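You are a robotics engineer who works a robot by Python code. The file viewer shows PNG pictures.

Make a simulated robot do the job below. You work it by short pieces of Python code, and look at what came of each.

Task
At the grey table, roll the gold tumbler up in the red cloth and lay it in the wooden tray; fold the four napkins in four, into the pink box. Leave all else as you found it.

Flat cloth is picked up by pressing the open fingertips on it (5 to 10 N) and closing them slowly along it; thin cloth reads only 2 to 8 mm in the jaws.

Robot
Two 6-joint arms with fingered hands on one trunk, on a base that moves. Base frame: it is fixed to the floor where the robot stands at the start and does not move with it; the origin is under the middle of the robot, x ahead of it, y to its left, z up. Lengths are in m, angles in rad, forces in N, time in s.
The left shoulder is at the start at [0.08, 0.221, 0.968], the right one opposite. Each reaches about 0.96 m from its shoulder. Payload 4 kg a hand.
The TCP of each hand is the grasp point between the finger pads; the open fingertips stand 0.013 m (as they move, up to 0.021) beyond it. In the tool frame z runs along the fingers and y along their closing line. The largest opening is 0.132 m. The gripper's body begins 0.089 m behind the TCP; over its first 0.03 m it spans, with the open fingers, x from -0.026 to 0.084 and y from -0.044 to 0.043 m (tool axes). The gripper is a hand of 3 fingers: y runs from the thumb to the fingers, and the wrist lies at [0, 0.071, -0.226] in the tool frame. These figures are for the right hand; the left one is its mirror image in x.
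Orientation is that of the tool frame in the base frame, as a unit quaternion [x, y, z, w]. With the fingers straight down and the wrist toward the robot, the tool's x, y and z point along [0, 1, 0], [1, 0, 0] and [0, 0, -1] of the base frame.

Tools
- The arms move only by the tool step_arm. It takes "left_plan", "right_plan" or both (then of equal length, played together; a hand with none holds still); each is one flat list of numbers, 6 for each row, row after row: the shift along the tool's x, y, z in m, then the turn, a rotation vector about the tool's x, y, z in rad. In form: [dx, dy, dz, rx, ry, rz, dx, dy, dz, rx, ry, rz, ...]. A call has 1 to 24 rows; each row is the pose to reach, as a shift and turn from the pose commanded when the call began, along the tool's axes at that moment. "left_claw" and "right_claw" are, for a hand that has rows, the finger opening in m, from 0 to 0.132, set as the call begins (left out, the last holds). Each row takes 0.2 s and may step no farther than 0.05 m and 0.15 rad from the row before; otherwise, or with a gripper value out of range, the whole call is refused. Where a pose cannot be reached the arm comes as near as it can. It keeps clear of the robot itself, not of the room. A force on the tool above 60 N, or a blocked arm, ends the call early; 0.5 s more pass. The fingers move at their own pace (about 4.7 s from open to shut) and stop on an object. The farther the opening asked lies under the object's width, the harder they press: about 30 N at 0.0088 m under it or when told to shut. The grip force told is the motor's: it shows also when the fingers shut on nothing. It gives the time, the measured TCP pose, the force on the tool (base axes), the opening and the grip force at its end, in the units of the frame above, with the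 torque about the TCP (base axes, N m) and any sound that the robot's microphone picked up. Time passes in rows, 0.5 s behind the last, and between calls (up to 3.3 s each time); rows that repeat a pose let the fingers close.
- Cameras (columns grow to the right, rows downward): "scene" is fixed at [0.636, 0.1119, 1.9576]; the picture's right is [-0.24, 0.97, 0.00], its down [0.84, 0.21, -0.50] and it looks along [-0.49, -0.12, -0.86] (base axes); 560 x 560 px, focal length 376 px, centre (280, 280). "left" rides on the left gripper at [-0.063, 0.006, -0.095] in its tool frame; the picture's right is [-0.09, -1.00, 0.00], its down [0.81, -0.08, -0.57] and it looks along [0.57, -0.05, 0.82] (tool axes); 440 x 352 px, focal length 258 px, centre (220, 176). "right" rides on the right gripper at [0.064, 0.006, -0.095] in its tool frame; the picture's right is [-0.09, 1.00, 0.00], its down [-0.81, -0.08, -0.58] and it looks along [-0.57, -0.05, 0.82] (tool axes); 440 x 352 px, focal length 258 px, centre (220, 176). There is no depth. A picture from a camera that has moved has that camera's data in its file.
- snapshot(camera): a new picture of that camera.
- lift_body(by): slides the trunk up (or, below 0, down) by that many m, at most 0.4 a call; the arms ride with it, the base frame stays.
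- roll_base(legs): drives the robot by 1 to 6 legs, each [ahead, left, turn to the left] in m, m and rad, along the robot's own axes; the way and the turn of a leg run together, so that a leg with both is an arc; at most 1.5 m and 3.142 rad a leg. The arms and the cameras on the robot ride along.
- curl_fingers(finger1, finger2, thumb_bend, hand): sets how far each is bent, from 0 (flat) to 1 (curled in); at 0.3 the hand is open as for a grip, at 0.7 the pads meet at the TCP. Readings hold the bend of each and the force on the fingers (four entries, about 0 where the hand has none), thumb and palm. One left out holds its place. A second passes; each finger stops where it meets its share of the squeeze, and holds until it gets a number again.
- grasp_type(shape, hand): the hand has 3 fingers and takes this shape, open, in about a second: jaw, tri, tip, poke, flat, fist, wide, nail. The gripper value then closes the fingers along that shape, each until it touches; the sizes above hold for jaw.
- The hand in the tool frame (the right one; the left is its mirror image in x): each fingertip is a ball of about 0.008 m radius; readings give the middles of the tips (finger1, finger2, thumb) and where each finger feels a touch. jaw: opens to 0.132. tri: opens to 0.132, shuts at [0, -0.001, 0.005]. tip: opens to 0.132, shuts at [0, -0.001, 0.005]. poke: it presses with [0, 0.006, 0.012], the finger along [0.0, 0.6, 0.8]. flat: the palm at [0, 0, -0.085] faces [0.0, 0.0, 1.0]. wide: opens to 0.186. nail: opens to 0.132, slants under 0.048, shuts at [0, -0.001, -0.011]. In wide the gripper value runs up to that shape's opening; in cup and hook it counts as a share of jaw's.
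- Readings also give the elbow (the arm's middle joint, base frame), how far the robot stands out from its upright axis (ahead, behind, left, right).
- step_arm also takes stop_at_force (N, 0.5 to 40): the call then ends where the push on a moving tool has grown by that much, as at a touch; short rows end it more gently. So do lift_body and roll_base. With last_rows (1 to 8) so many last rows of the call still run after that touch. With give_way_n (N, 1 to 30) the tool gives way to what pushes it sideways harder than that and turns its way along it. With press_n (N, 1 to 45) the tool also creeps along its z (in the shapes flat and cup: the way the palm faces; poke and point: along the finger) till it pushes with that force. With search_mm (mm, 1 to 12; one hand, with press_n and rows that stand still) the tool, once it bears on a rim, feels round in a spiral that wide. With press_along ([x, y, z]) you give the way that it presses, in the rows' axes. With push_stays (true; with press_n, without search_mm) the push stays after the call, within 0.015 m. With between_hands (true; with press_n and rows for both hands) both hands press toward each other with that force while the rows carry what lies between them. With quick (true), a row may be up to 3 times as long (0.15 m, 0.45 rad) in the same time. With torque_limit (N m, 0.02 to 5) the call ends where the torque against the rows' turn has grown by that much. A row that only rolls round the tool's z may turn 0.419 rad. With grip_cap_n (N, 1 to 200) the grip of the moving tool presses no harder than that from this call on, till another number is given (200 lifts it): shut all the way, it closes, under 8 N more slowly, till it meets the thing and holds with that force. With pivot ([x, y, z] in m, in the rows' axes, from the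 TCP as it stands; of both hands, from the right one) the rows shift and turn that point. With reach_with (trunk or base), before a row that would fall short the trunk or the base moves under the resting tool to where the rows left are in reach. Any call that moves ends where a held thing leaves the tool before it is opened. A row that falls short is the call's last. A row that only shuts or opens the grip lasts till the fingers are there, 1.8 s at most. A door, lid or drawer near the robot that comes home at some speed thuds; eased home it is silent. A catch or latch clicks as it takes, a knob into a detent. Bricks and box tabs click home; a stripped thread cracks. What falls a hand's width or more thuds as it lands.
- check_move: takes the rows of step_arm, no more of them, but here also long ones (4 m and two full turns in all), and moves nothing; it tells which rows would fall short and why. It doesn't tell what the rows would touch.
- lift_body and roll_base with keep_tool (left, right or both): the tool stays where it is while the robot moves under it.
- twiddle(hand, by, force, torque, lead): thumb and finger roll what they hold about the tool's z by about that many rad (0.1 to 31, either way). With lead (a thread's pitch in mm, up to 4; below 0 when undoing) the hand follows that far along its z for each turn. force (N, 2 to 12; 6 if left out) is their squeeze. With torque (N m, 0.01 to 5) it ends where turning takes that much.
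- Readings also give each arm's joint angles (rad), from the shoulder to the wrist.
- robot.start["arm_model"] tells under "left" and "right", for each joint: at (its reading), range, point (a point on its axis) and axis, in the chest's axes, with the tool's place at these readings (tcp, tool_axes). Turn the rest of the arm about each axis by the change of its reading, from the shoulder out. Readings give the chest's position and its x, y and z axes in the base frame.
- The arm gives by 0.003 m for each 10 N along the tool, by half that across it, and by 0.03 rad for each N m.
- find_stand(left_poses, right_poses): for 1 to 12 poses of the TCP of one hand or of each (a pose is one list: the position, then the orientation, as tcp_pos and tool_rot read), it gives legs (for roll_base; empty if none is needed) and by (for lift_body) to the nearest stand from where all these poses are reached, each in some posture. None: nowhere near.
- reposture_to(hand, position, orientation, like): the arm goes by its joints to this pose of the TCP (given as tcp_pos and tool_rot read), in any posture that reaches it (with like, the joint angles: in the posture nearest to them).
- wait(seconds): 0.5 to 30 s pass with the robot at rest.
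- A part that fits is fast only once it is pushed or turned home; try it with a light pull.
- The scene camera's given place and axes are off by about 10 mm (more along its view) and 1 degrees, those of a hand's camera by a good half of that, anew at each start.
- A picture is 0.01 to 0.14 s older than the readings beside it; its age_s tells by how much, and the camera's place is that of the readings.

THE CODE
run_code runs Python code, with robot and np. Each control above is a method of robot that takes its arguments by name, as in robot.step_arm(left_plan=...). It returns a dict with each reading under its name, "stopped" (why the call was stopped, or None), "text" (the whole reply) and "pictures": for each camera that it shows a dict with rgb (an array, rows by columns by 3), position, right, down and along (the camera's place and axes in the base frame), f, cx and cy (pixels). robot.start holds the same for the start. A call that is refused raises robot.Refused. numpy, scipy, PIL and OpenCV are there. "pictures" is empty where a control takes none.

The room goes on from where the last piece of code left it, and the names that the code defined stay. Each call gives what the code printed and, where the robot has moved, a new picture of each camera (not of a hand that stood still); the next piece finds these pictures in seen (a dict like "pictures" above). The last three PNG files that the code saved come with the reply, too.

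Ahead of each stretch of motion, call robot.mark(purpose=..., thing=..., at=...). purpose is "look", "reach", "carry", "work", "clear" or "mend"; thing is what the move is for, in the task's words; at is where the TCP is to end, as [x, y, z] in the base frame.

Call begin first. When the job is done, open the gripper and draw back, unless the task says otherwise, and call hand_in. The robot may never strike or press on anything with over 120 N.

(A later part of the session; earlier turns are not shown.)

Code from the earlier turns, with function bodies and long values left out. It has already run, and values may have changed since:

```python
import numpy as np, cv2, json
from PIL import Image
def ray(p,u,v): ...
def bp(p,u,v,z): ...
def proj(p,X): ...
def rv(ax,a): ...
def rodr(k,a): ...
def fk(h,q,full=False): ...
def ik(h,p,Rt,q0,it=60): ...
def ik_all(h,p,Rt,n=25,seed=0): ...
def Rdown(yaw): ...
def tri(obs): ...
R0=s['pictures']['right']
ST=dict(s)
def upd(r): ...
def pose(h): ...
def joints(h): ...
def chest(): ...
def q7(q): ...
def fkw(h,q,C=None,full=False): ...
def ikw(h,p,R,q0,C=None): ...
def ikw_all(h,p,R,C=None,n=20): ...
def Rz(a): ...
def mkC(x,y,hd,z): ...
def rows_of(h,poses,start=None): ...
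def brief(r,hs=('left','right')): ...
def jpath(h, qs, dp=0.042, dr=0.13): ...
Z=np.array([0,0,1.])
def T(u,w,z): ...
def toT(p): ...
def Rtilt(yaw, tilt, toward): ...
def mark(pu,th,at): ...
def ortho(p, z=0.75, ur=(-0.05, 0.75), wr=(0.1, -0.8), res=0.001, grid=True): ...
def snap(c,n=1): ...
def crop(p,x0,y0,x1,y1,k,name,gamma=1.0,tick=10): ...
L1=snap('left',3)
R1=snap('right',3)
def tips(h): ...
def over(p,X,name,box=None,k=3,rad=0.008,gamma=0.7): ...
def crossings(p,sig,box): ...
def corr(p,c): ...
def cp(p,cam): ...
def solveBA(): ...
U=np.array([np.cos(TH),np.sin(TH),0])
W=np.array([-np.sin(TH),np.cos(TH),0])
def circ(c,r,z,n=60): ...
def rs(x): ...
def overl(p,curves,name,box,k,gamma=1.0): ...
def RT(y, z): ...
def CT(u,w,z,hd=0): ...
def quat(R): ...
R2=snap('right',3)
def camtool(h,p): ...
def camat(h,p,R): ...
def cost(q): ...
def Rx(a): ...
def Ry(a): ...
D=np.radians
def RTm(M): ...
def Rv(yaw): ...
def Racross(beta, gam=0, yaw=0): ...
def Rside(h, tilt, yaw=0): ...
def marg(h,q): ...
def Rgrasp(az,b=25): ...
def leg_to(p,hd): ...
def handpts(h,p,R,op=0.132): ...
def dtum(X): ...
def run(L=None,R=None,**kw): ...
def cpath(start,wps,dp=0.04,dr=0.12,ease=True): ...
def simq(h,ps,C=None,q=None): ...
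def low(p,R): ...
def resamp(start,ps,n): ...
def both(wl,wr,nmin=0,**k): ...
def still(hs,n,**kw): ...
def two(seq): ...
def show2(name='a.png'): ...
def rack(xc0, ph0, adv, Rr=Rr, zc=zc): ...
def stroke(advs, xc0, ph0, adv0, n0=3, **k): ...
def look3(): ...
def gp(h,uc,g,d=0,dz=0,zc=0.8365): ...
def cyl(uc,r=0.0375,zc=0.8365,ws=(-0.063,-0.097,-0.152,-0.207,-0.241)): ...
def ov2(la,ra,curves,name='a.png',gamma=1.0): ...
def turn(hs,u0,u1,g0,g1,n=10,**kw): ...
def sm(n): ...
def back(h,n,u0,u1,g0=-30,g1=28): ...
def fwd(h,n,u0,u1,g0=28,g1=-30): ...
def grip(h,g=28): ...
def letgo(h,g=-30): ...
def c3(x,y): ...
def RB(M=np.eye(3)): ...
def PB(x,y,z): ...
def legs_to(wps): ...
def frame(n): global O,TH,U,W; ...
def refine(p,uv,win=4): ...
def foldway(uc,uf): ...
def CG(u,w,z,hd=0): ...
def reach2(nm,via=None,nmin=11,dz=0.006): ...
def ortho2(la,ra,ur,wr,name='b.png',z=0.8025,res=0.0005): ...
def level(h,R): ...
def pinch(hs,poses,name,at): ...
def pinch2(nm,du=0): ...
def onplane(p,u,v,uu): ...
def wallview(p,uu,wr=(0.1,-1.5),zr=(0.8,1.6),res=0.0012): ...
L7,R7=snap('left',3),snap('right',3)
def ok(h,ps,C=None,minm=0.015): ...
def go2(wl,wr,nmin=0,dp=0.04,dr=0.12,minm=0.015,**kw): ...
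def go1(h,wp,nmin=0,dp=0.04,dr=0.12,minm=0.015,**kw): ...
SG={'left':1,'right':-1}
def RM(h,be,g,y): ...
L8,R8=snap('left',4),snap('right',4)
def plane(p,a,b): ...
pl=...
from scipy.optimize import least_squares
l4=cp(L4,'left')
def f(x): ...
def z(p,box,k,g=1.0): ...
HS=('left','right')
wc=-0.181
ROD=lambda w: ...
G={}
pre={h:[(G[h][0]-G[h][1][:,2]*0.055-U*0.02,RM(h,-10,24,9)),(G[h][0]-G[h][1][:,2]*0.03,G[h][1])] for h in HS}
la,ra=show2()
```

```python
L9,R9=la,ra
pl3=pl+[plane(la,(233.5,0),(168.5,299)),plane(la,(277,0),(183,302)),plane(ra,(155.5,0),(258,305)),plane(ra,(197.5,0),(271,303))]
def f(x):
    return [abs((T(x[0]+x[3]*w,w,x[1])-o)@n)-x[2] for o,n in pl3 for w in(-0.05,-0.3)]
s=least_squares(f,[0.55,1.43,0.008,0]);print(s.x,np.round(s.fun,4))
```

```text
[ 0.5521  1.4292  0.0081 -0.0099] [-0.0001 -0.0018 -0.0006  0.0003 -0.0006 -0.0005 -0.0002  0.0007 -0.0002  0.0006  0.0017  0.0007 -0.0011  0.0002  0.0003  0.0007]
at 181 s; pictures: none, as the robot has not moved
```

```python
ROD=lambda w:T(0.5521-0.0099*w,w,1.4292)
for h in HS:
    R=RM(h,-8,20,8); w=wc+SG[h]*0.08
    G[h]=(ROD(w)-R[:,2]*(0.005+0.006),R)
mark('reach','black napkin',G['left'][0])
r=go2([G['left']],[G['right']],nmin=3,stop_at_force=6)
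if r['stopped'] is None:
    r=still(HS,4,grip_cap_n=8,left_claw=0.0,right_claw=0.0)
    for h in HS: print(h,ST[h+'_fingertips'])
la,ra=show2()
```

```text
left n 3 err 0.0000 margin 0.14 maxdq 0.03 qend [-0.21  1.49  1.02 -0.19 -1.46 -2.86]
right n 3 err 0.0000 margin 0.15 maxdq 0.03 qend [-0.22  1.49  1.   -0.21 -1.45 -2.85]
t 182.9 stopped None base [0.0884, 0.0486, 0.116] chest [0.0937, 0.0487, 1.3672] {}
  left [0.8999, 0.2271, 1.4395] [0.769, -0.612, 0.161, -0.097] F [0.5, 1.1, 0.4] open 0.0498 grip 0.1 q [-0.208, 1.484, 0.0, 1.037, -0.194, -1.47, -2.862]
  right [0.9198, 0.0666, 1.4386] [-0.694, 0.695, -0.074, 0.171] F [-0.7, 0.0, -0.4] open 0.0498 grip 0.0 q [-0.216, 1.491, 0.0, 1.016, -0.204, -1.463, -2.848]
t 186.0 stopped None base [0.0883, 0.0486, 0.116] chest [0.0907, 0.0485, 1.3673] {}
  left [0.8979, 0.2268, 1.442] [0.768, -0.612, 0.162, -0.097] F [-1.3, 0.3, 4.6] open 0.0104 grip 4.4 q [-0.208, 1.485, 0.0, 1.03, -0.194, -1.464, -2.862]
  right [0.9178, 0.0663, 1.4417] [-0.694, 0.695, -0.074, 0.171] F [-3.9, -0.4, 2.1] open 0.0129 grip 5.2 q [-0.216, 1.496, 0.0, 1.005, -0.202, -1.459, -2.848]
left [[-0.0117, 0.0121, 0.006], [0.0123, 0.0141, 0.0058], [-0.0007, -0.0172, 0.0041]]
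right [[0.0123, 0.0132, 0.0046], [-0.0119, 0.0145, 0.0048], [0.0002, -0.0159, 0.0047]]
at 186 s; pictures: scene, right, left, a.png
```

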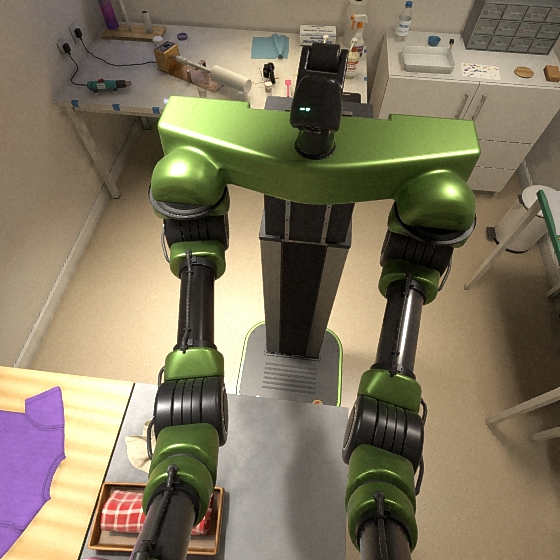

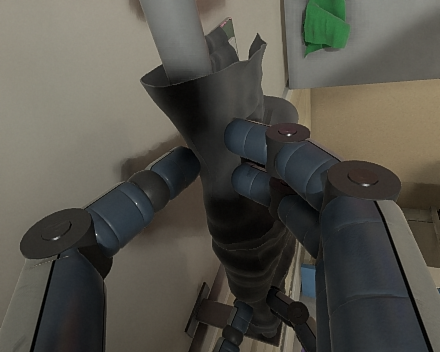

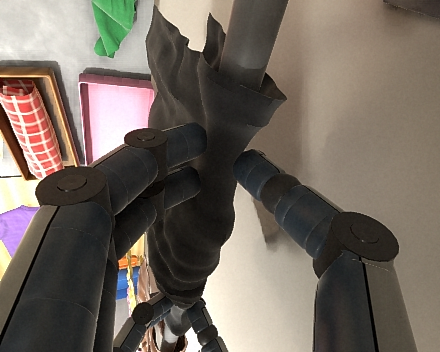

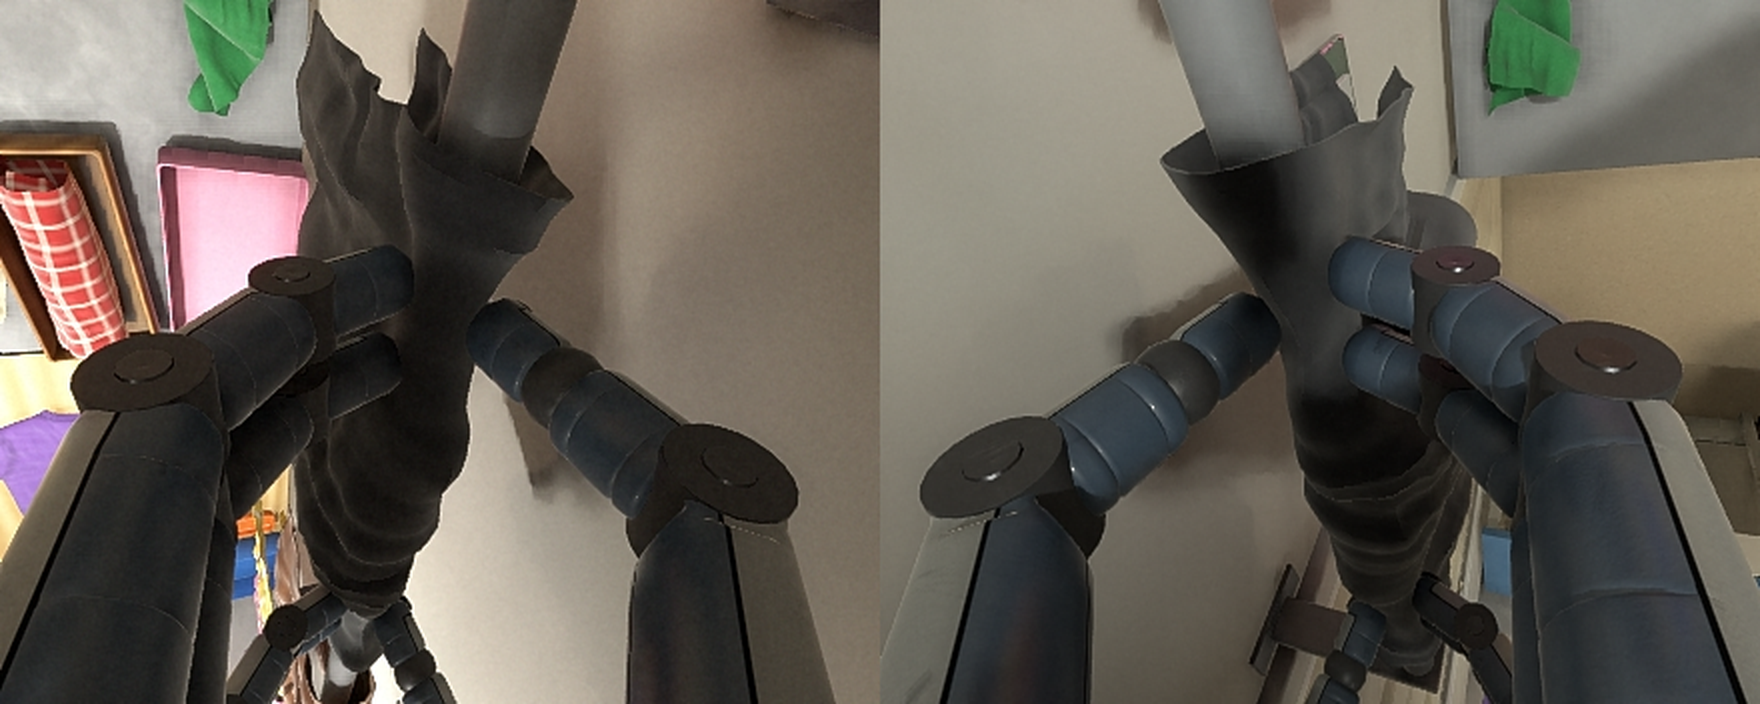

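```python
mark('carry','black napkin',G['left'][0]+Z*0.03)
ds=[0.003,0.0045,0.006,0.0075,0.009,0.0105,0.012,0.014,0.017,0.021,0.027]
pl_={h:[(G[h][0]-G[h][1][:,2]*d,G[h][1]) for d in ds] for h in HS}
r=run(L=pl_['left'],R=pl_['right'],grip_cap_n=10,left_claw=0.0,right_claw=0.0)
for h in HS: print(h,ST[h+'_fingertips'],toT(pose(h)[0]).round(4))
la,ra=show2()
```

```text
t 189.7 stopped None base [0.0883, 0.0486, 0.116] chest [0.0936, 0.0488, 1.3672] {}
  left [0.8908, 0.2289, 1.4621] [0.769, -0.612, 0.159, -0.093] F [1.1, 0.3, -0.3] open 0.005 grip 9.7 q [-0.206, 1.527, 0.0, 1.021, -0.19, -1.504, -2.869]
  right [0.9129, 0.0638, 1.4622] [-0.694, 0.695, -0.074, 0.171] F [-0.8, 0.3, -1.2] open 0.002 grip 9.9 q [-0.216, 1.536, 0.0, 0.997, -0.202, -1.489, -2.854]
left [[-0.0114, 0.0064, 0.0032], [0.0124, 0.007, 0.0033], [-0.0001, -0.0082, 0.0015]] [ 0.5407 -0.0974  1.4621]
right [[0.0122, 0.0051, 0.0045], [-0.0118, 0.0058, 0.0041], [-0.0001, -0.0066, 0.0019]] [ 0.5438 -0.264   1.4622]
at 190 s; pictures: scene, right, left, a.png
```

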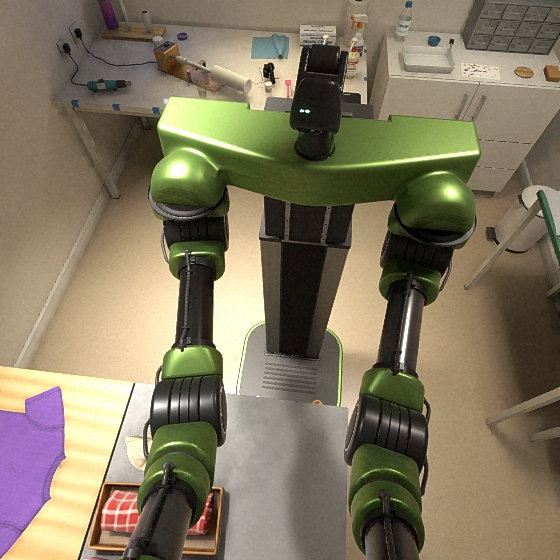

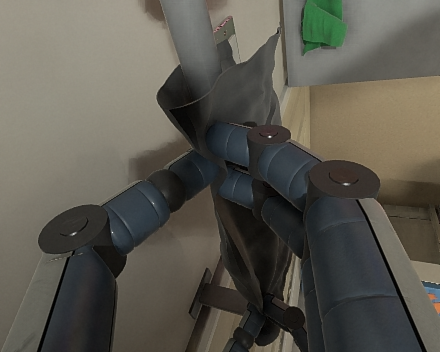

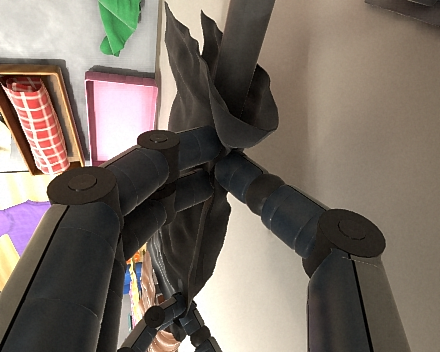

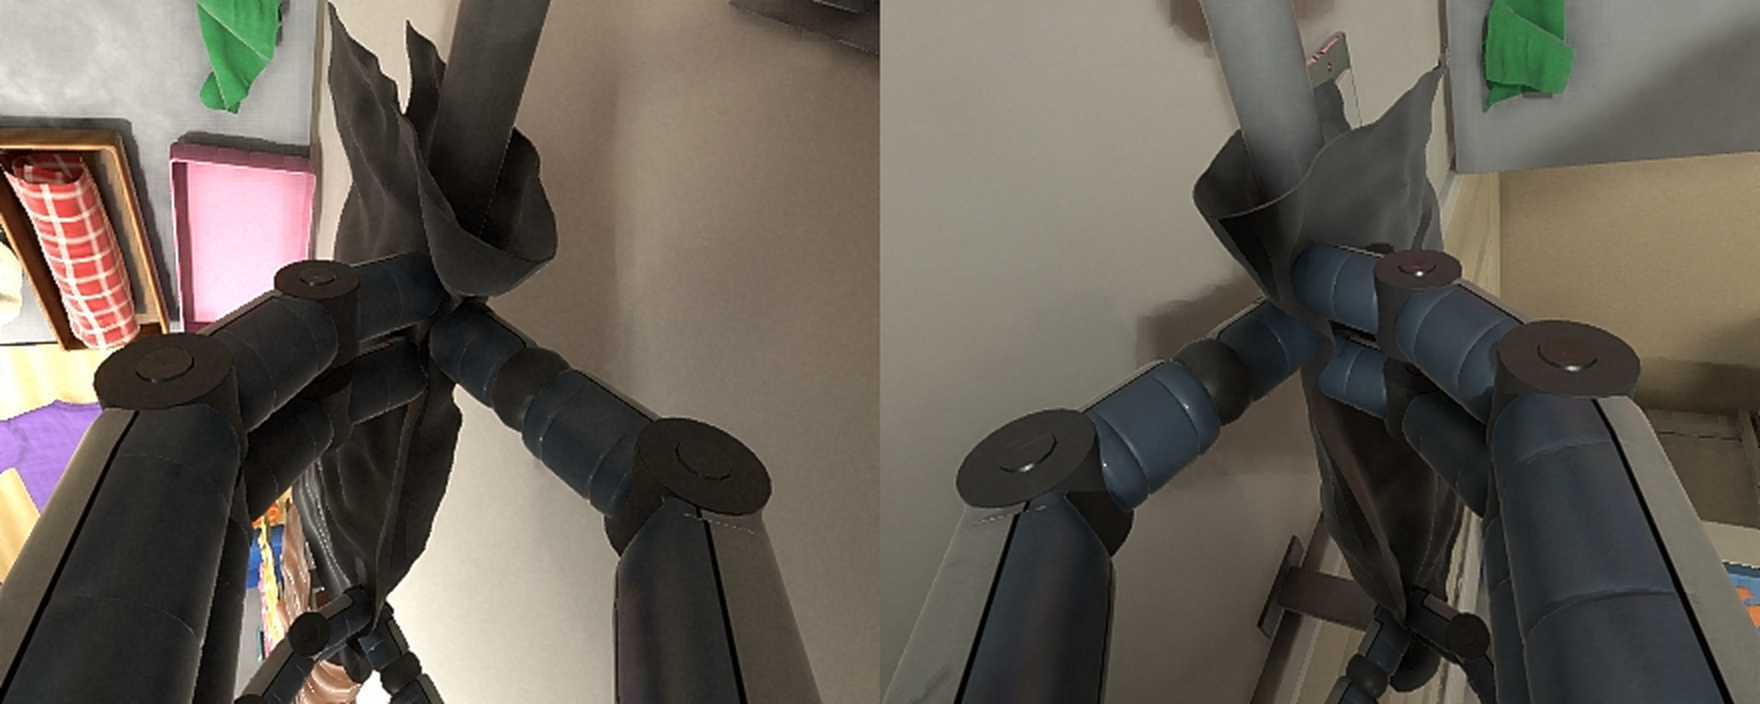

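```python
def PP(u,z,be,g,y,wc=wc,hw=0.082): return {h:(T(u,wc+SG[h]*hw,z),RM(h,be,g,y)) for h in HS}
def sim2(wps,C=None,dp=0.04,dr=0.12):
    a,b=both([w['left'] for w in wps],[w['right'] for w in wps],dp=dp,dr=dr)
    print('L',simq('left',a,C)); print('R',simq('right',b,C)); return a,b
print(robot.start['arm_model']['left'].keys() if isinstance(robot.start['arm_model']['left'],dict) else '')
try: print([j['range'] for j in robot.start['arm_model']['left']['joints']])
except Exception as e: print(robot.start['arm_model']['left'])
up=[PP(0.54,1.50,-8,25,8),PP(0.525,1.555,-9,34,9),PP(0.48,1.575,-10,42,10)]
for i in range(1,4): sim2(up[:i])
dn=[PP(0.42,1.53,-11,44,11),PP(0.39,1.35,-11,38,11),PP(0.39,1.0,-10,30,10)]
for i in range(1,4): sim2(up+dn[:i])
lay=[PP(0.37,0.945,-10,30,10),PP(0.30,0.905,-10,30,10),PP(0.22,0.86,-10,30,10),PP(0.16,0.822,-10,30,10)]
for i in range(1,5): sim2(up+dn+lay[:i])
```

```text
dict_keys(['at', 'range', 'point', 'axis', 'slides', 'tcp', 'tool_axes'])
{'at': [0.29967, 0.25831, 0.0, 1.53606, -0.23091, -1.96175, -0.31119], 'range': [[-1.8675, 1.8675], [-1.15192, 2.16421], [0.0, 0.0], [0.03491, 2.56563], [-2.86234, 2.86234], [-2.00713, 2.00713], [-3.00197, 3.00197]], 'point': [[0.077, 0.2203, 0.1041], [0.0773, 0.2204, 0.0005], [0.1051, 0.2289, -0.1082], [0.2049, 0.2597, -0.352], [0.3149, 0.2937, -0.3644], [0.5314, 0.3606, -0.3122], [0.5158, 0.3712, -0.3796]], 'axis': [[-0.0028, -0.0005, 1.0], [0.2952, -0.9554, 0.0004], [0.0, 0.0, 0.0], [0.2952, -0.9554, 0.0004], [-0.931, -0.2878, -0.2245], [0.3365, -0.915, -0.2226], [0.2241, -0.1518, 0.9627]], 'slides': [False, False, False, False, False, False, False], 'tcp': [0.571, 0.4006, -0.5419], 'tool_axes': [[-0.0402, 0.9855, 0.1648], [0.89, -0.0396, 0.4543], [0.4542, 0.1649, -0.8755]]}
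L n 2 err 0.0000 margin 0.12 maxdq 0.03 qend [-0.22  1.56  1.03 -0.22 -1.46 -2.88]
R n 2 err 0.0000 margin 0.13 maxdq 0.02 qend [-0.23  1.57  1.02 -0.23 -1.46 -2.87]
L n 3 err 0.0000 margin 0.10 maxdq 0.08 qend [-0.24  1.57  1.16 -0.26 -1.44 -2.9 ]
R n 3 err 0.0000 margin 0.11 maxdq 0.08 qend [-0.25  1.57  1.15 -0.28 -1.43 -2.89]
L n 5 err 0.0000 margin 0.06 maxdq 0.19 qend [-0.27  1.47  1.46 -0.31 -1.5  -2.94]
R n 5 err 0.0000 margin 0.06 maxdq 0.19 qend [-0.29  1.47  1.45 -0.33 -1.49 -2.94]
L n 7 err 0.0000 margin 0.02 maxdq 0.20 qend [-0.31  1.29  1.8  -0.36 -1.62 -2.99]
R n 7 err 0.0000 margin 0.02 maxdq 0.20 qend [-0.33  1.3   1.79 -0.38 -1.61 -2.98]
L n 11 err 0.0000 margin 0.02 maxdq 0.22 qend [-0.32  0.86  2.1  -0.36 -1.6  -2.92]
R n 11 err 0.0000 margin 0.02 maxdq 0.22 qend [-0.34  0.87  2.09 -0.38 -1.59 -2.92]
L n 20 err 0.0000 margin 0.02 maxdq 0.22 qend [-0.3   0.22  1.91 -0.39 -0.95 -2.63]
R n 20 err 0.0000 margin 0.02 maxdq 0.22 qend [-0.32  0.22  1.91 -0.41 -0.95 -2.61]
L n 21 err 0.0000 margin 0.02 maxdq 0.22 qend [-0.31  0.11  1.87 -0.45 -0.83 -2.55]
R n 21 err 0.0000 margin 0.02 maxdq 0.22 qend [-0.33  0.12  1.87 -0.48 -0.83 -2.52]
L n 24 err 0.0000 margin 0.02 maxdq 0.22 qend [-0.38 -0.08  1.98 -0.57 -0.77 -2.41]
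R n 24 err 0.0000 margin 0.02 maxdq 0.22 qend [-0.4  -0.08  1.97 -0.6  -0.78 -2.38]
L n 26 err 0.0000 margin 0.02 maxdq 0.22 qend [-0.49 -0.3   2.04 -0.79 -0.72 -2.15]
R n 26 err 0.0000 margin 0.02 maxdq 0.22 qend [-0.51 -0.29  2.03 -0.82 -0.74 -2.12]
L n 28 err 0.0000 margin 0.02 maxdq 0.22 qend [-0.61 -0.44  2.02 -1.03 -0.73 -1.85]
R n 28 err 0.0000 margin 0.02 maxdq 0.22 qend [-0.64 -0.42  2.02 -1.04 -0.76 -1.83]
at 190 s; pictures: none, as the robot has not moved
```

```python
up=[PP(0.542,1.49,-9,23,9),PP(0.537,1.53,-11,29,11),PP(0.525,1.565,-12,34,12),PP(0.48,1.578,-13,40,13)]
dn=[PP(0.425,1.53,-13,41,13),PP(0.40,1.35,-12,36,12),PP(0.40,0.98,-8,30,8)]
mark('carry','black napkin',T(0.16,-0.1,0.822))
wps=up+dn
a,b=sim2(wps,dp=0.038)
r=go2([w['left'] for w in wps],[w['right'] for w in wps],dp=0.038)
for h in HS: print(h,ST[h+'_fingertips'],toT(pose(h)[0]).round(4))
la,ra=show2()
```

```text
L n 22 err 0.0000 margin 0.06 maxdq 0.21 qend [-0.3   0.22  1.84 -0.39 -0.89 -2.65]
R n 22 err 0.0000 margin 0.06 maxdq 0.21 qend [-0.31  0.23  1.84 -0.42 -0.9  -2.63]
left n 22 err 0.0000 margin 0.06 maxdq 0.21 qend [-0.3   0.22  1.84 -0.39 -0.89 -2.65]
right n 22 err 0.0000 margin 0.06 maxdq 0.21 qend [-0.31  0.23  1.84 -0.42 -0.9  -2.63]
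t 195.8 stopped None base [0.0883, 0.0486, 0.116] chest [0.0911, 0.0485, 1.3672] {}
  left [0.7514, 0.2119, 0.9796] [0.753, -0.6, 0.212, -0.165] F [0.7, 0.3, 0.2] open 0.005 grip 9.8 q [-0.298, 0.222, 0.0, 1.843, -0.405, -0.89, -2.635]
  right [0.7709, 0.0459, 0.979] [0.687, -0.675, 0.14, -0.229] F [-1.4, 0.6, -0.7] open 0.002 grip 9.9 q [-0.307, 0.223, 0.0, 1.838, -0.408, -0.887, -2.637]
left [[-0.0114, 0.0064, 0.0032], [0.0124, 0.007, 0.0033], [-0.0001, -0.0082, 0.0015]] [ 0.4003 -0.0983  0.9796]
right [[0.0122, 0.0051, 0.0045], [-0.0118, 0.0058, 0.0041], [-0.0001, -0.0066, 0.0019]] [ 0.4007 -0.2655  0.979 ]
at 196 s; pictures: scene, right, left, a.png
```

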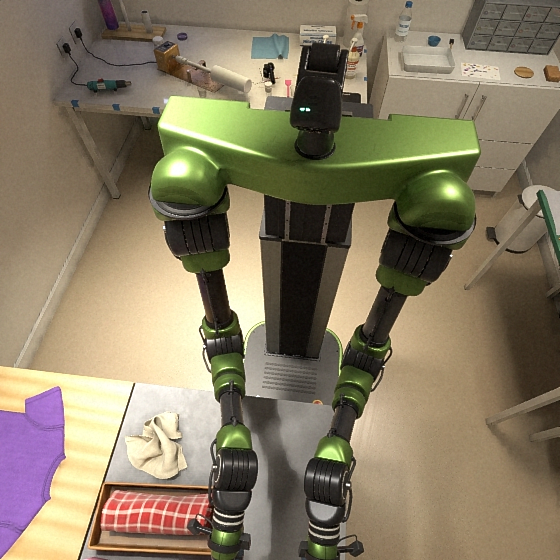

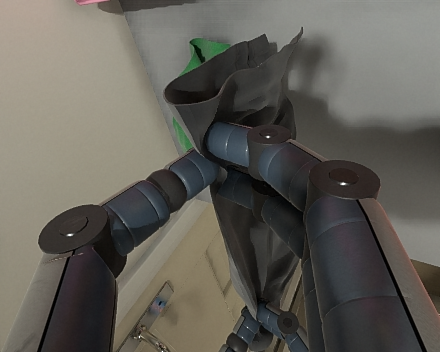

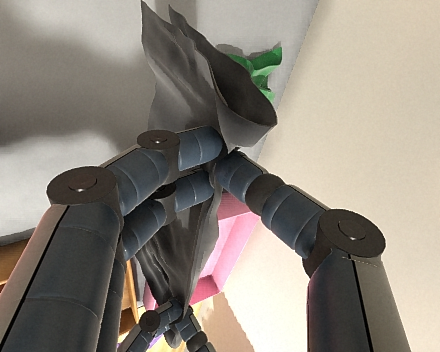

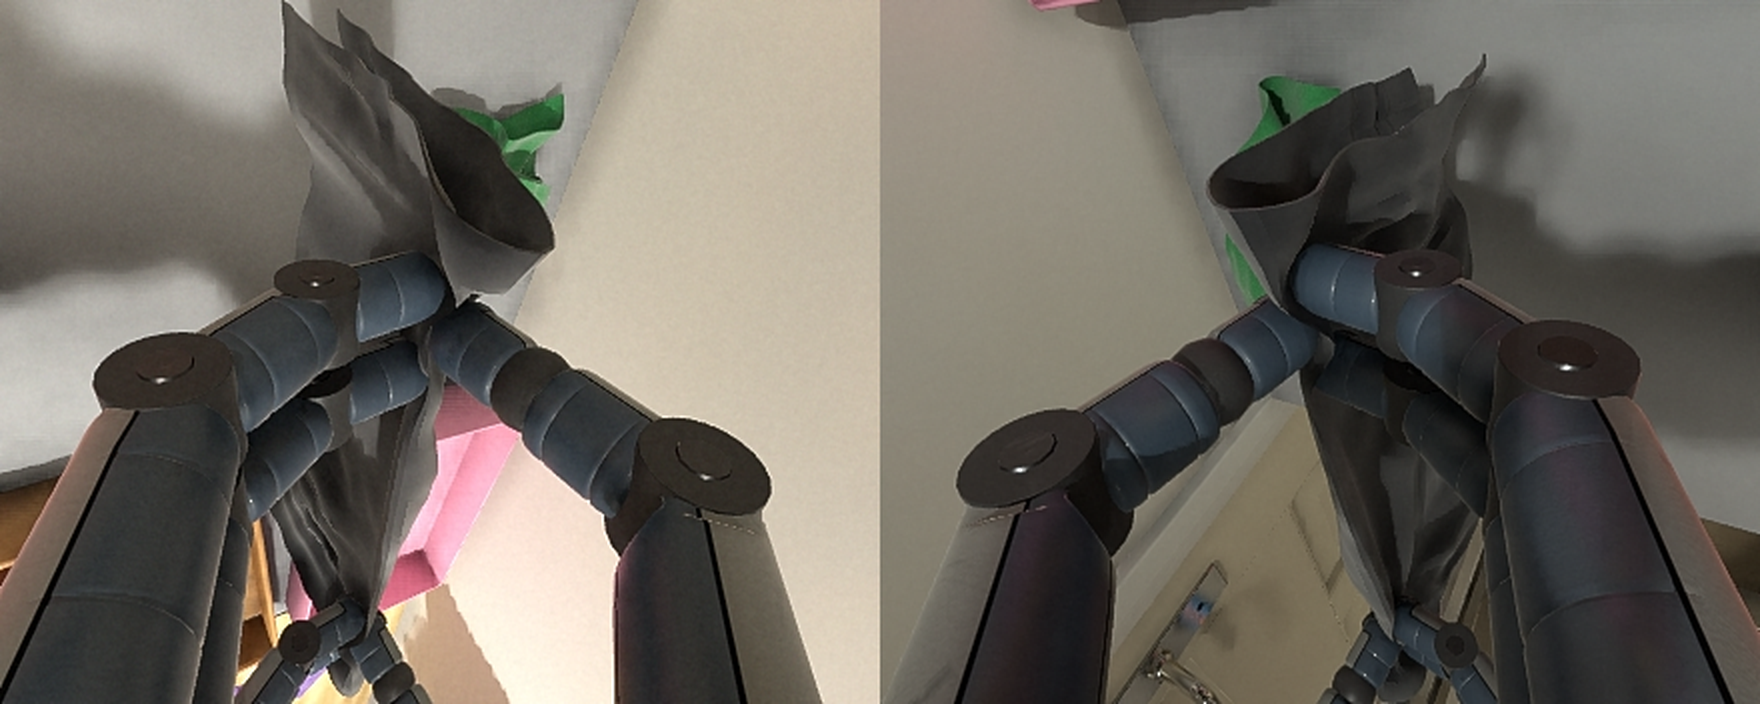

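```python
wl=-0.160
lay=[PP(0.385,0.94,-6,32,5,wc=-0.172),PP(0.32,0.912,-5,32,4,wc=wl,hw=0.084),PP(0.25,0.872,-5,30,3,wc=wl,hw=0.084),PP(0.20,0.838,-5,26,2,wc=wl,hw=0.084),PP(0.18,0.825,-5,24,2,wc=wl,hw=0.084)]
a,b=sim2(lay,dp=0.03)
r=go2([w['left'] for w in lay],[w['right'] for w in lay],dp=0.03)
for h in HS: print(h,ST[h+'_fingertips'],toT(pose(h)[0]).round(4))
la,ra=show2()
for hh,yaw in(('right',90),('left',270)):
    print(hh,[simq(hh,cpath(pose(hh),[(T(0.2,wl-SG[hh]*-0.05,0.92),Rv(180-(180-yaw)*0.5)),(T(0.24,wl,0.95),Rv(yaw)),(T(0.24,wl,0.815),Rv(yaw))]))])
```

```text
L n 10 err 0.0000 margin 0.36 maxdq 0.10 qend [-0.42 -0.38  2.05 -0.57 -0.66 -2.42]
R n 10 err 0.0000 margin 0.41 maxdq 0.08 qend [-0.59 -0.31  2.   -0.73 -0.78 -2.22]
left n 10 err 0.0000 margin 0.36 maxdq 0.10 qend [-0.42 -0.38  2.05 -0.57 -0.66 -2.42]
right n 10 err 0.0000 margin 0.41 maxdq 0.08 qend [-0.59 -0.31  2.   -0.73 -0.78 -2.22]
t 199.1 stopped None base [0.0884, 0.0486, 0.116] chest [0.0888, 0.0483, 1.3672] {}
  left [0.5291, 0.2101, 0.8266] [0.735, -0.645, 0.166, -0.129] F [0.9, 0.0, 0.3] open 0.005 grip 10.1 q [-0.412, -0.379, 0.0, 2.058, -0.555, -0.667, -2.431]
  right [0.549, 0.0427, 0.8256] [0.722, -0.659, 0.11, -0.181] F [-0.8, 0.9, -0.2] open 0.002 grip 10.2 q [-0.595, -0.309, 0.0, 2.002, -0.74, -0.792, -2.215]
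left [[-0.0114, 0.0064, 0.0032], [0.0124, 0.007, 0.0033], [-0.0001, -0.0082, 0.0015]] [ 0.1792 -0.0747  0.8266]
right [[0.0122, 0.0051, 0.0045], [-0.0118, 0.0058, 0.0041], [-0.0001, -0.0066, 0.0019]] [ 0.1798 -0.2433  0.8256]
right ['n 19 err 0.1460 margin 0.00 maxdq 0.17 qend [-0.62  0.47  1.18 -0.58 -2.01 -1.02]']
left ['n 17 err 0.0841 margin 0.00 maxdq 0.21 qend [-0.55  0.34  1.37 -0.68 -1.96 -1.32]']
at 199 s; pictures: scene, right, left, a.png
```

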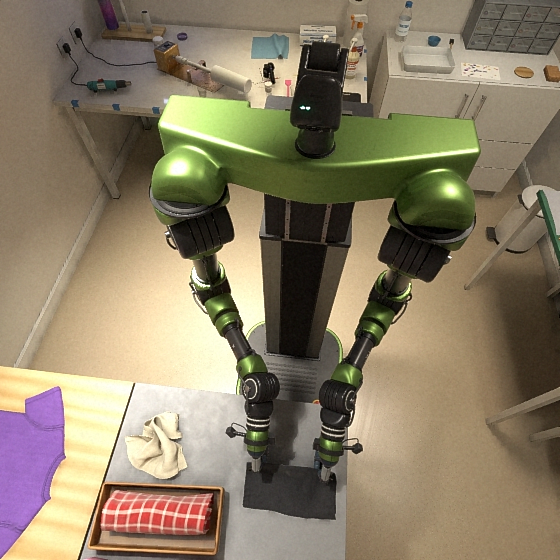

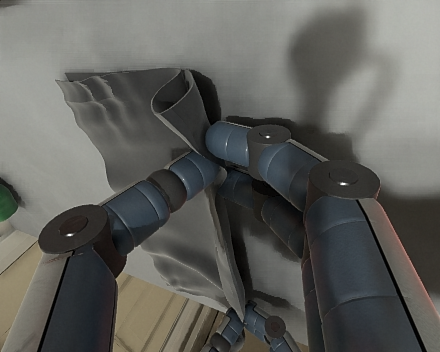

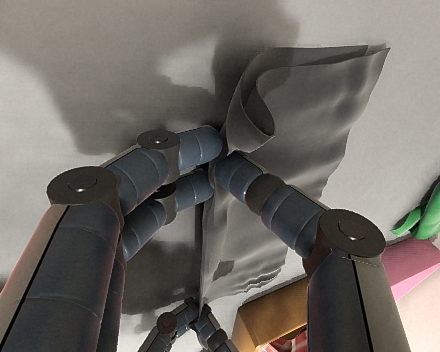

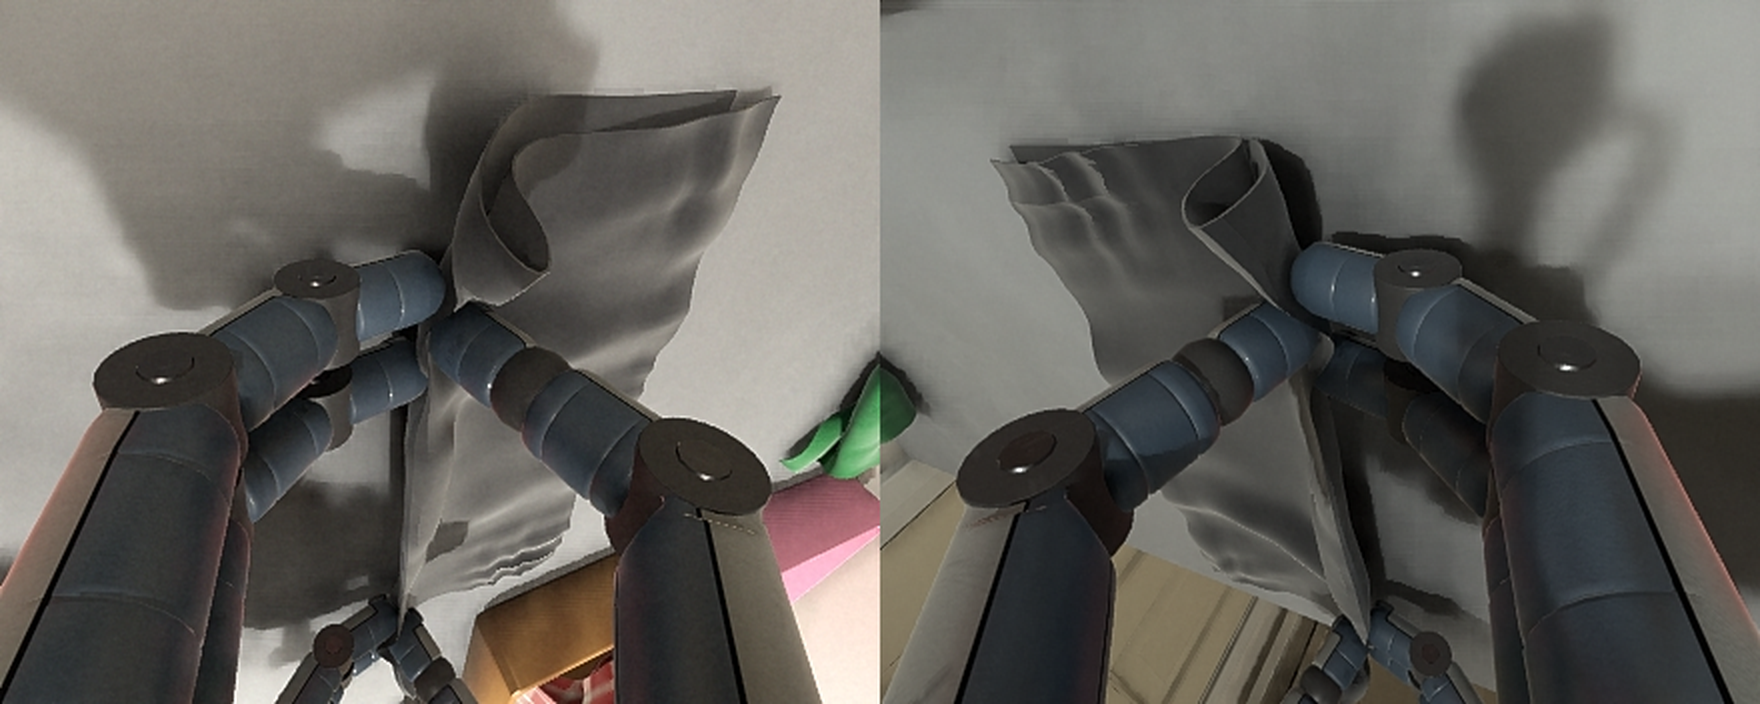

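```python
for yaw in(90,270):
    R=RTm(Rv(yaw)); print(yaw,[(np.array([U,W,Z])@R[:,i]).round(2) for i in range(3)])
l1=cp(L1,'left'); r2=cp(R2,'right'); l7=cp(L7,'left')
for nm,a,b,c in[('near left',(233,103),(115,122),(196,158)),('far left',(235,12),(113.5,48),(264,161)),('far right',(394,20),(255,15),(238,240)),('near right',(404,107),(267,91),(189,255))]:
    X,res=tri([(l1,*a),(r2,*b),(l7,*c)]); print(nm,toT(X).round(4),res)
```

```text
90 [array([-1.,  0.,  0.]), array([0., 1., 0.]), array([ 0.,  0., -1.])]
270 [array([ 1., -0.,  0.]), array([-0., -1.,  0.]), array([ 0.,  0., -1.])]
near left [ 0.4552 -0.3167  0.8304] [[-2.0, 3.8], [2.5, 5.1], [7.4, 2.1]]
far left [ 0.6238 -0.3312  0.8549] [[0.8, -0.1], [0.2, 1.6], [1.1, -0.1]]
far right [ 0.6144 -0.6334  0.8516] [[1.5, -0.5], [-0.3, 0.7], [0.2, -0.5]]
near right [ 0.441  -0.6233  0.8534] [[1.4, -0.6], [-0.2, 1.3], [0.5, -0.4]]
at 199 s; pictures: none, as the robot has not moved
```

```python
for h in HS:
    for yaw in(90,270):
        print(h,yaw)
        for q in ikw_all(h,T(0.24,-0.16,0.815),RTm(Rv(yaw))): print('   ',np.round(q,2) if not isinstance(q,tuple) else q)
```

```text
left 90
    [-0.28  0.21  1.57 -2.47  1.55 -1.23]
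    [-0.28  0.21  1.57  0.67 -1.55  1.91]
left 270
right 90
right 270
    [-0.38  0.25  1.51 -2.5   1.48 -1.16]
    [-0.38  0.25  1.51  0.64 -1.48  1.98]
at 199 s; pictures: none, as the robot has not moved
```

```python
seeds={'A':np.array([-0.3,0.2,1.7,-0.4,-1.2,-1.5]),'A2':np.array([-0.3,0.2,1.7,0.6,-1.4,1.9]),'B':np.array([-0.3,0.2,1.6,-2.5,1.5,-1.2]),'B2':np.array([-0.3,0.2,1.6,2.5,1.5,1.2])}
def best(h,p,R,C):
    out=[]
    for k,s in seeds.items():
        q,e=ikw(h,p,R,s,C)
        if e<1e-3 and not any(np.abs(q-o).max()<0.05 for o in out): out.append(q)
    return [(q.round(2).tolist(),round(float(marg(h,q)),2)) for q in out]
for cz in(1.0,1.1,1.2,1.3):
    C=CT(-0.275,-0.185,cz)
    for h in HS:
        for yaw in (90,270):
            print(cz,h,yaw,best(h,T(0.24,-0.16,0.815),RTm(Rv(yaw)),C))
```

```text
1.0 left 90 []
1.0 left 270 []
1.0 right 90 []
1.0 right 270 []
1.1 left 90 []
1.1 left 270 []
1.1 right 90 []
1.1 right 270 []
1.2 left 90 [([-0.28, 0.34, 1.89, 0.72, -1.91, 2.21], 0.1), ([-0.28, 0.34, 1.89, -2.43, 1.91, -0.93], 0.1)]
1.2 left 270 []
1.2 right 90 []
1.2 right 270 [([-0.38, 0.38, 1.83, 0.67, -1.84, 2.26], 0.17), ([-0.38, 0.38, 1.83, -2.47, 1.84, -0.88], 0.17)]
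1.3 left 90 [([-0.28, 0.23, 1.73, 0.67, -1.7, 2.03], 0.31), ([-0.28, 0.23, 1.73, -2.47, 1.7, -1.11], 0.31)]
1.3 left 270 []
1.3 right 90 []
1.3 right 270 [([-0.38, 0.28, 1.67, 0.64, -1.63, 2.1], 0.38), ([-0.38, 0.28, 1.67, -2.5, 1.63, -1.04], 0.36)]
at 199 s; pictures: none, as the robot has not moved
```

```python
def bm(h,p,R,C,br):
    sd={'A':[-0.2,0.3,1.5,-0.6,-1.6,-1.5],'C':[-0.2,0.3,1.5,0.6,-1.6,1.9]}[br]
    q,e=ikw(h,p,R,np.array(sd),C)
    return round(float(marg(h,q)),2) if e<1e-3 else -round(float(e),3)
def Rs_(yaw,g=0,be=0): return RTm(Ry(-D(g))@Rx(D(be))@Rv(yaw))
for st in[(-0.275,-0.185),(-0.275,0.0),(-0.2,-0.33),(-0.1,-0.33),(-0.02,-0.33)]:
  for cz in(1.25,1.37,1.47,1.57):
    C=CT(*st,cz); s=f'{st} {cz} '
    for h,yaw,br in[('right',90,'A'),('left',270,'A'),('right',270,'C'),('left',90,'C')]:
        s+=f' | {h[0]}{yaw}: '+' '.join('%5.2f'%bm(h,p,Rs_(yaw,g),C,br) for p,g in[(T(0.24,-0.16,0.815),0),(T(0.53,-0.42,0.83),10),(T(0.53,-0.56,0.83),10)])
    print(s)
```

```text
(-0.275, -0.185) 1.25  | r90: -0.11  0.33  0.18 | l270: -0.10 -0.17 -0.25 | r270:  0.27  0.18 -0.03 | l90:  0.20 -0.10 -0.17
(-0.275, -0.185) 1.37  | r90: -0.01 -0.04 -0.05 | l270: -0.00 -0.20 -0.28 | r270:  0.53 -0.04 -0.07 | l90:  0.46 -0.14 -0.21
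(-0.275, -0.185) 1.47  | r90:  0.26 -0.09 -0.10 | l270:  0.25 -0.23 -0.31 | r270:  0.77 -0.09 -0.12 | l90:  0.69 -0.19 -0.26
(-0.275, -0.185) 1.57  | r90: -0.04 -0.15 -0.16 | l270: -0.02 -0.28 -0.35 | r270:  0.54 -0.15 -0.17 | l90:  0.68 -0.25 -0.31
(-0.275, 0.0) 1.25  | r90: -0.05 -0.01 -0.04 | l270: -0.09 -0.28 -0.38 | r270:  0.01 -0.04 -0.10 | l90:  0.47 -0.20 -0.29
(-0.275, 0.0) 1.37  | r90:  0.10 -0.05 -0.09 | l270:  0.12 -0.31 -0.40 | r270:  0.26 -0.08 -0.13 | l90:  0.74 -0.24 -0.33
(-0.275, 0.0) 1.47  | r90:  0.33 -0.10 -0.14 | l270: -0.04 -0.34 -0.43 | r270:  0.49 -0.13 -0.18 | l90:  0.79 -0.28 -0.36
(-0.275, 0.0) 1.57  | r90:  0.64 -0.17 -0.21 | l270: -0.10 -0.38 -0.47 | r270:  0.76 -0.18 -0.23 | l90: -0.04 -0.33 -0.41
(-0.2, -0.33) 1.25  | r90: -0.15  0.22  0.29 | l270: -0.08 -0.03 -0.11 | r270:  0.45  0.42  0.28 | l90: -0.02  0.69 -0.03
(-0.2, -0.33) 1.37  | r90: -0.03  0.28  0.56 | l270:  0.04 -0.07 -0.14 | r270:  0.73  0.69  0.55 | l90:  0.21 -0.01 -0.08
(-0.2, -0.33) 1.47  | r90: -0.01 -0.05 -0.03 | l270:  0.27 -0.11 -0.18 | r270:  0.92 -0.03 -0.03 | l90:  0.44 -0.07 -0.13
(-0.2, -0.33) 1.57  | r90: -0.07 -0.11 -0.09 | l270:  0.53 -0.17 -0.23 | r270:  0.37 -0.09 -0.09 | l90:  0.68 -0.14 -0.20
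(-0.1, -0.33) 1.25  | r90: -0.24  0.01  0.13 | l270: -0.12 -0.00 -0.04 | r270:  0.42  0.27  0.12 | l90: -0.02  0.51  0.76
(-0.1, -0.33) 1.37  | r90: -0.10  0.25  0.37 | l270: -0.01  0.32 -0.08 | r270:  0.57  0.52  0.35 | l90:  0.22  0.78  0.47
(-0.1, -0.33) 1.47  | r90:  0.06  0.51  0.61 | l270:  0.21 -0.04 -0.12 | r270:  0.71  0.76  0.59 | l90:  0.44  0.61 -0.06
(-0.1, -0.33) 1.57  | r90: -0.03 -0.04 -0.01 | l270:  0.45 -0.10 -0.17 | r270:  0.91 -0.01 -0.01 | l90:  0.66 -0.06 -0.13
(-0.02, -0.33) 1.25  | r90: -0.31 -0.04  0.05 | l270: -0.17 -0.07 -0.01 | r270:  0.28  0.21  0.03 | l90: -0.01  0.44  0.65
(-0.02, -0.33) 1.37  | r90: -0.15  0.13  0.29 | l270: -0.03  0.07 -0.03 | r270:  0.40  0.47  0.27 | l90:  0.26  0.72  0.89
(-0.02, -0.33) 1.47  | r90: -0.02  0.35  0.51 | l270:  0.15  0.40 -0.07 | r270:  0.52  0.70  0.49 | l90:  0.47  0.97  0.49
(-0.02, -0.33) 1.57  | r90: -0.01  0.60  0.77 | l270:  0.39 -0.06 -0.13 | r270:  0.73  0.87  0.75 | l90:  0.68  0.39 -0.08
at 199 s; pictures: none, as the robot has not moved
```

```python
print({k:v for k,v in ST.items() if 'out' in k or 'stand' in k})
Sx=cp(snap('scene'),'scene')
for z_ in(0.2,0.25,0.3,0.35): print(z_,toT(bp(Sx,293,358,z_)).round(3),toT(bp(Sx,293,322,z_)).round(3))
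def bA(h,p,R,C):
    q,e=ikw(h,p,R,np.array([-0.3,0.5,1.5,-0.4,-1.3,-2.6]),C)
    return round(float(marg(h,q)),2) if e<1e-3 else -round(float(e),3)
for st in[(-0.12,-0.34),(-0.16,-0.34),(-0.20,-0.34)]:
  for cz in(1.37,1.42,1.47):
    C=CT(*st,cz); s=f'{st} {cz} '
    s+=' pinch '+' '.join('%5.2f'%bm('right',p,Rs_(90,g),C,'A') for p,g in[(T(0.24,-0.16,0.815),0),(T(0.24,-0.16,0.815),5),(T(0.24,-0.16,0.86),10),(T(0.33,-0.18,0.815),0),(T(0.33,-0.18,0.95),20),(T(0.53,-0.40,0.83),10),(T(0.53,-0.58,0.83),10)])
    s+=' rail '+' '.join('%5.2f'%bA(h,T(u,w,z),RM(h,be,g,y),C) for h,w,be,y in[('left',-0.40,-8,0),('right',-0.56,-15,18)] for u,z,g in[(0.55,1.44,20),(0.48,1.58,36)])
    s+=' lay '+' '.join('%5.2f'%bA(h,T(u,w,z),RM(h,be,g,y),C) for h,w,be,y in[('left',-0.08,-12,12),('right',-0.245,-5,0)] for u,z,g in[(0.42,0.95,25),(0.25,0.825,24)])
    print(s)
```

```text
{'stands out': [0.5, 0.29, 0.33, 0.34], "left joints allow a turn about the tool's z of": [0.175, -1.92], "right joints allow a turn about the tool's z of": [1.92, -0.349], 'left hand out of reach, approached as far as the arm can': 'row 10 (row 10: joint 6 at its end (1 is at the shoulder); short by 0.046 m and 0.07 rad)', 'right hand out of reach, approached as far as the arm can': 'row 10 (row 10: joint 6 at its end (1 is at the shoulder); short by 0.025 m and 0.035 rad)'}
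0.2 [-0.352 -0.176  0.2  ] [-0.544 -0.195  0.2  ]
0.25 [-0.334 -0.176  0.25 ] [-0.521 -0.195  0.25 ]
0.3 [-0.316 -0.177  0.3  ] [-0.497 -0.195  0.3  ]
0.35 [-0.298 -0.177  0.35 ] [-0.474 -0.194  0.35 ]
(-0.12, -0.34) 1.37  pinch -0.09 -0.08 -0.12 -0.03 -0.11  0.28  0.41 rail  0.13 -0.01  0.05 -0.01 lay -0.03 -0.22  0.65  0.71
(-0.12, -0.34) 1.42  pinch -0.03 -0.02 -0.07  0.10 -0.07  0.41  0.52 rail  0.14 -0.01  0.09 -0.01 lay -0.04 -0.29  0.76  0.73
(-0.12, -0.34) 1.47  pinch  0.12  0.11 -0.01 -0.01 -0.03  0.40  0.65 rail  0.16  0.00  0.15  0.00 lay -0.05 -0.36  0.88  0.73
(-0.16, -0.34) 1.37  pinch -0.06 -0.05 -0.09  0.03 -0.08  0.38  0.47 rail  0.15  0.03  0.15  0.06 lay -0.02 -0.15  0.62  0.76
(-0.16, -0.34) 1.42  pinch  0.01  0.01 -0.04  0.27 -0.04  0.29  0.60 rail  0.16  0.03  0.16  0.06 lay -0.03 -0.21  0.72  0.83
(-0.16, -0.34) 1.47  pinch  0.25  0.21  0.04 -0.03 -0.01 -0.03  0.50 rail  0.17  0.04  0.16  0.06 lay -0.04 -0.29  0.85  0.83
(-0.2, -0.34) 1.37  pinch -0.02 -0.02 -0.06  0.23 -0.05 -0.01  0.57 rail  0.17  0.06  0.16  0.07 lay -0.02 -0.11  0.60  0.82
(-0.2, -0.34) 1.42  pinch  0.12  0.11 -0.01 -0.02 -0.02 -0.03  0.38 rail  0.18  0.06  0.16  0.08 lay -0.02 -0.15  0.70  0.93
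(-0.2, -0.34) 1.47  pinch -0.02 -0.00  0.12 -0.05  0.07 -0.06 -0.03 rail  0.19  0.07  0.17  0.08 lay -0.04 -0.22  0.83  0.93
at 199 s; pictures: none, as the robot has not moved
```

```python
for cz in(1.22,1.26,1.30,1.34,1.38,1.42,1.46):
    C=CT(-0.275,-0.185,cz); s=f'{cz} pinch '
    s+=' '.join('%5.2f'%bm('right',T(u,-0.165,0.815),Rs_(90,0),C,'A') for u in(0.24,0.28,0.32,0.36,0.40))
    s+=' box '+' '.join('%5.2f'%bm('right',T(0.53,w,z),Rs_(90,g,be),C,'A') for w,z,g,be in[(-0.36,0.95,10,0),(-0.46,0.83,10,0),(-0.46,0.83,10,20),(-0.59,0.83,10,20),(-0.59,0.83,15,20),(-0.5,0.83,10,-20),(-0.37,0.83,10,-20)])
    print(s)
```

```text
1.22 pinch -0.13 -0.10 -0.07 -0.03  0.04 box  0.24  0.51  0.55 -0.01  0.47 -0.01 -0.03
1.26 pinch -0.10 -0.07 -0.04 -0.00  0.15 box  0.30  0.30  0.37 -0.02 -0.00 -0.02 -0.04
1.3 pinch -0.07 -0.04 -0.01  0.09 -0.00 box  0.38 -0.01 -0.01 -0.03 -0.01 -0.03 -0.05
1.34 pinch -0.04 -0.01  0.07  0.21 -0.02 box  0.35 -0.03 -0.03 -0.05 -0.03 -0.05 -0.07
1.38 pinch  0.00  0.08  0.19 -0.00 -0.04 box -0.01 -0.04 -0.04 -0.06 -0.05 -0.07 -0.08
1.42 pinch  0.11  0.20  0.35 -0.02 -0.05 box -0.02 -0.06 -0.06 -0.08 -0.07 -0.08 -0.10
1.46 pinch  0.23  0.35 -0.02 -0.04 -0.07 box -0.04 -0.08 -0.08 -0.10 -0.09 -0.10 -0.12
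at 199 s; pictures: none, as the robot has not moved
```

```python
mark('clear','black napkin',T(0.14,-0.076,0.92))
rel=[PP(0.172,0.824,-5,24,2,wc=wl,hw=0.084),PP(0.155,0.826,-5,24,2,wc=wl,hw=0.084),PP(0.135,0.838,-5,24,2,wc=wl,hw=0.084)]
r=go2([w['left'] for w in rel],[w['right'] for w in rel],nmin=6,left_claw=0.044,right_claw=0.044)
r=upd(robot.lift_body(by=0.085)); brief(r,HS)
la,ra=show2()
Sx=cp(snap('scene'),'scene')
Image.fromarray(np.hstack([ortho(p,0.804,(0.1,0.42),(0.02,-0.34),0.0007) for p in(la,Sx,ra)])).save('b.png')
```

```text
left n 6 err 0.0000 margin 0.41 maxdq 0.04 qend [-0.5  -0.49  2.16 -0.66 -0.71 -2.3 ]
right n 6 err 0.0000 margin 0.46 maxdq 0.03 qend [-0.7  -0.41  2.11 -0.81 -0.86 -2.13]
t 200.7 stopped None base [0.0884, 0.0486, 0.116] chest [0.0885, 0.0483, 1.3672] {}
  left [0.4854, 0.2039, 0.838] [0.734, -0.645, 0.167, -0.129] F [1.4, 0.9, -0.1] open 0.044 grip 0.0 q [-0.504, -0.489, 0.0, 2.161, -0.661, -0.714, -2.307]
  right [0.5048, 0.0365, 0.8381] [0.725, -0.656, 0.109, -0.181] F [-0.8, 0.4, -0.8] open 0.0437 grip 0.0 q [-0.695, -0.41, 0.0, 2.112, -0.806, -0.862, -2.135]
t 202.2 stopped None base [0.0883, 0.0486, 0.116] chest [0.0883, 0.0483, 1.4524] {}
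  left [0.485, 0.2039, 0.9228] [0.734, -0.645, 0.166, -0.129] F [0.8, 0.5, -0.4] open 0.044 grip 0.1 q [-0.506, -0.489, 0.0, 2.161, -0.661, -0.712, -2.306]
  right [0.5049, 0.0363, 0.9222] [0.725, -0.656, 0.109, -0.181] F [-0.8, 0.2, -0.9] open 0.0437 grip 0.2 q [-0.695, -0.41, 0.0, 2.108, -0.806, -0.86, -2.133]
at 202 s; pictures: scene, right, left, a.png, b.png
```

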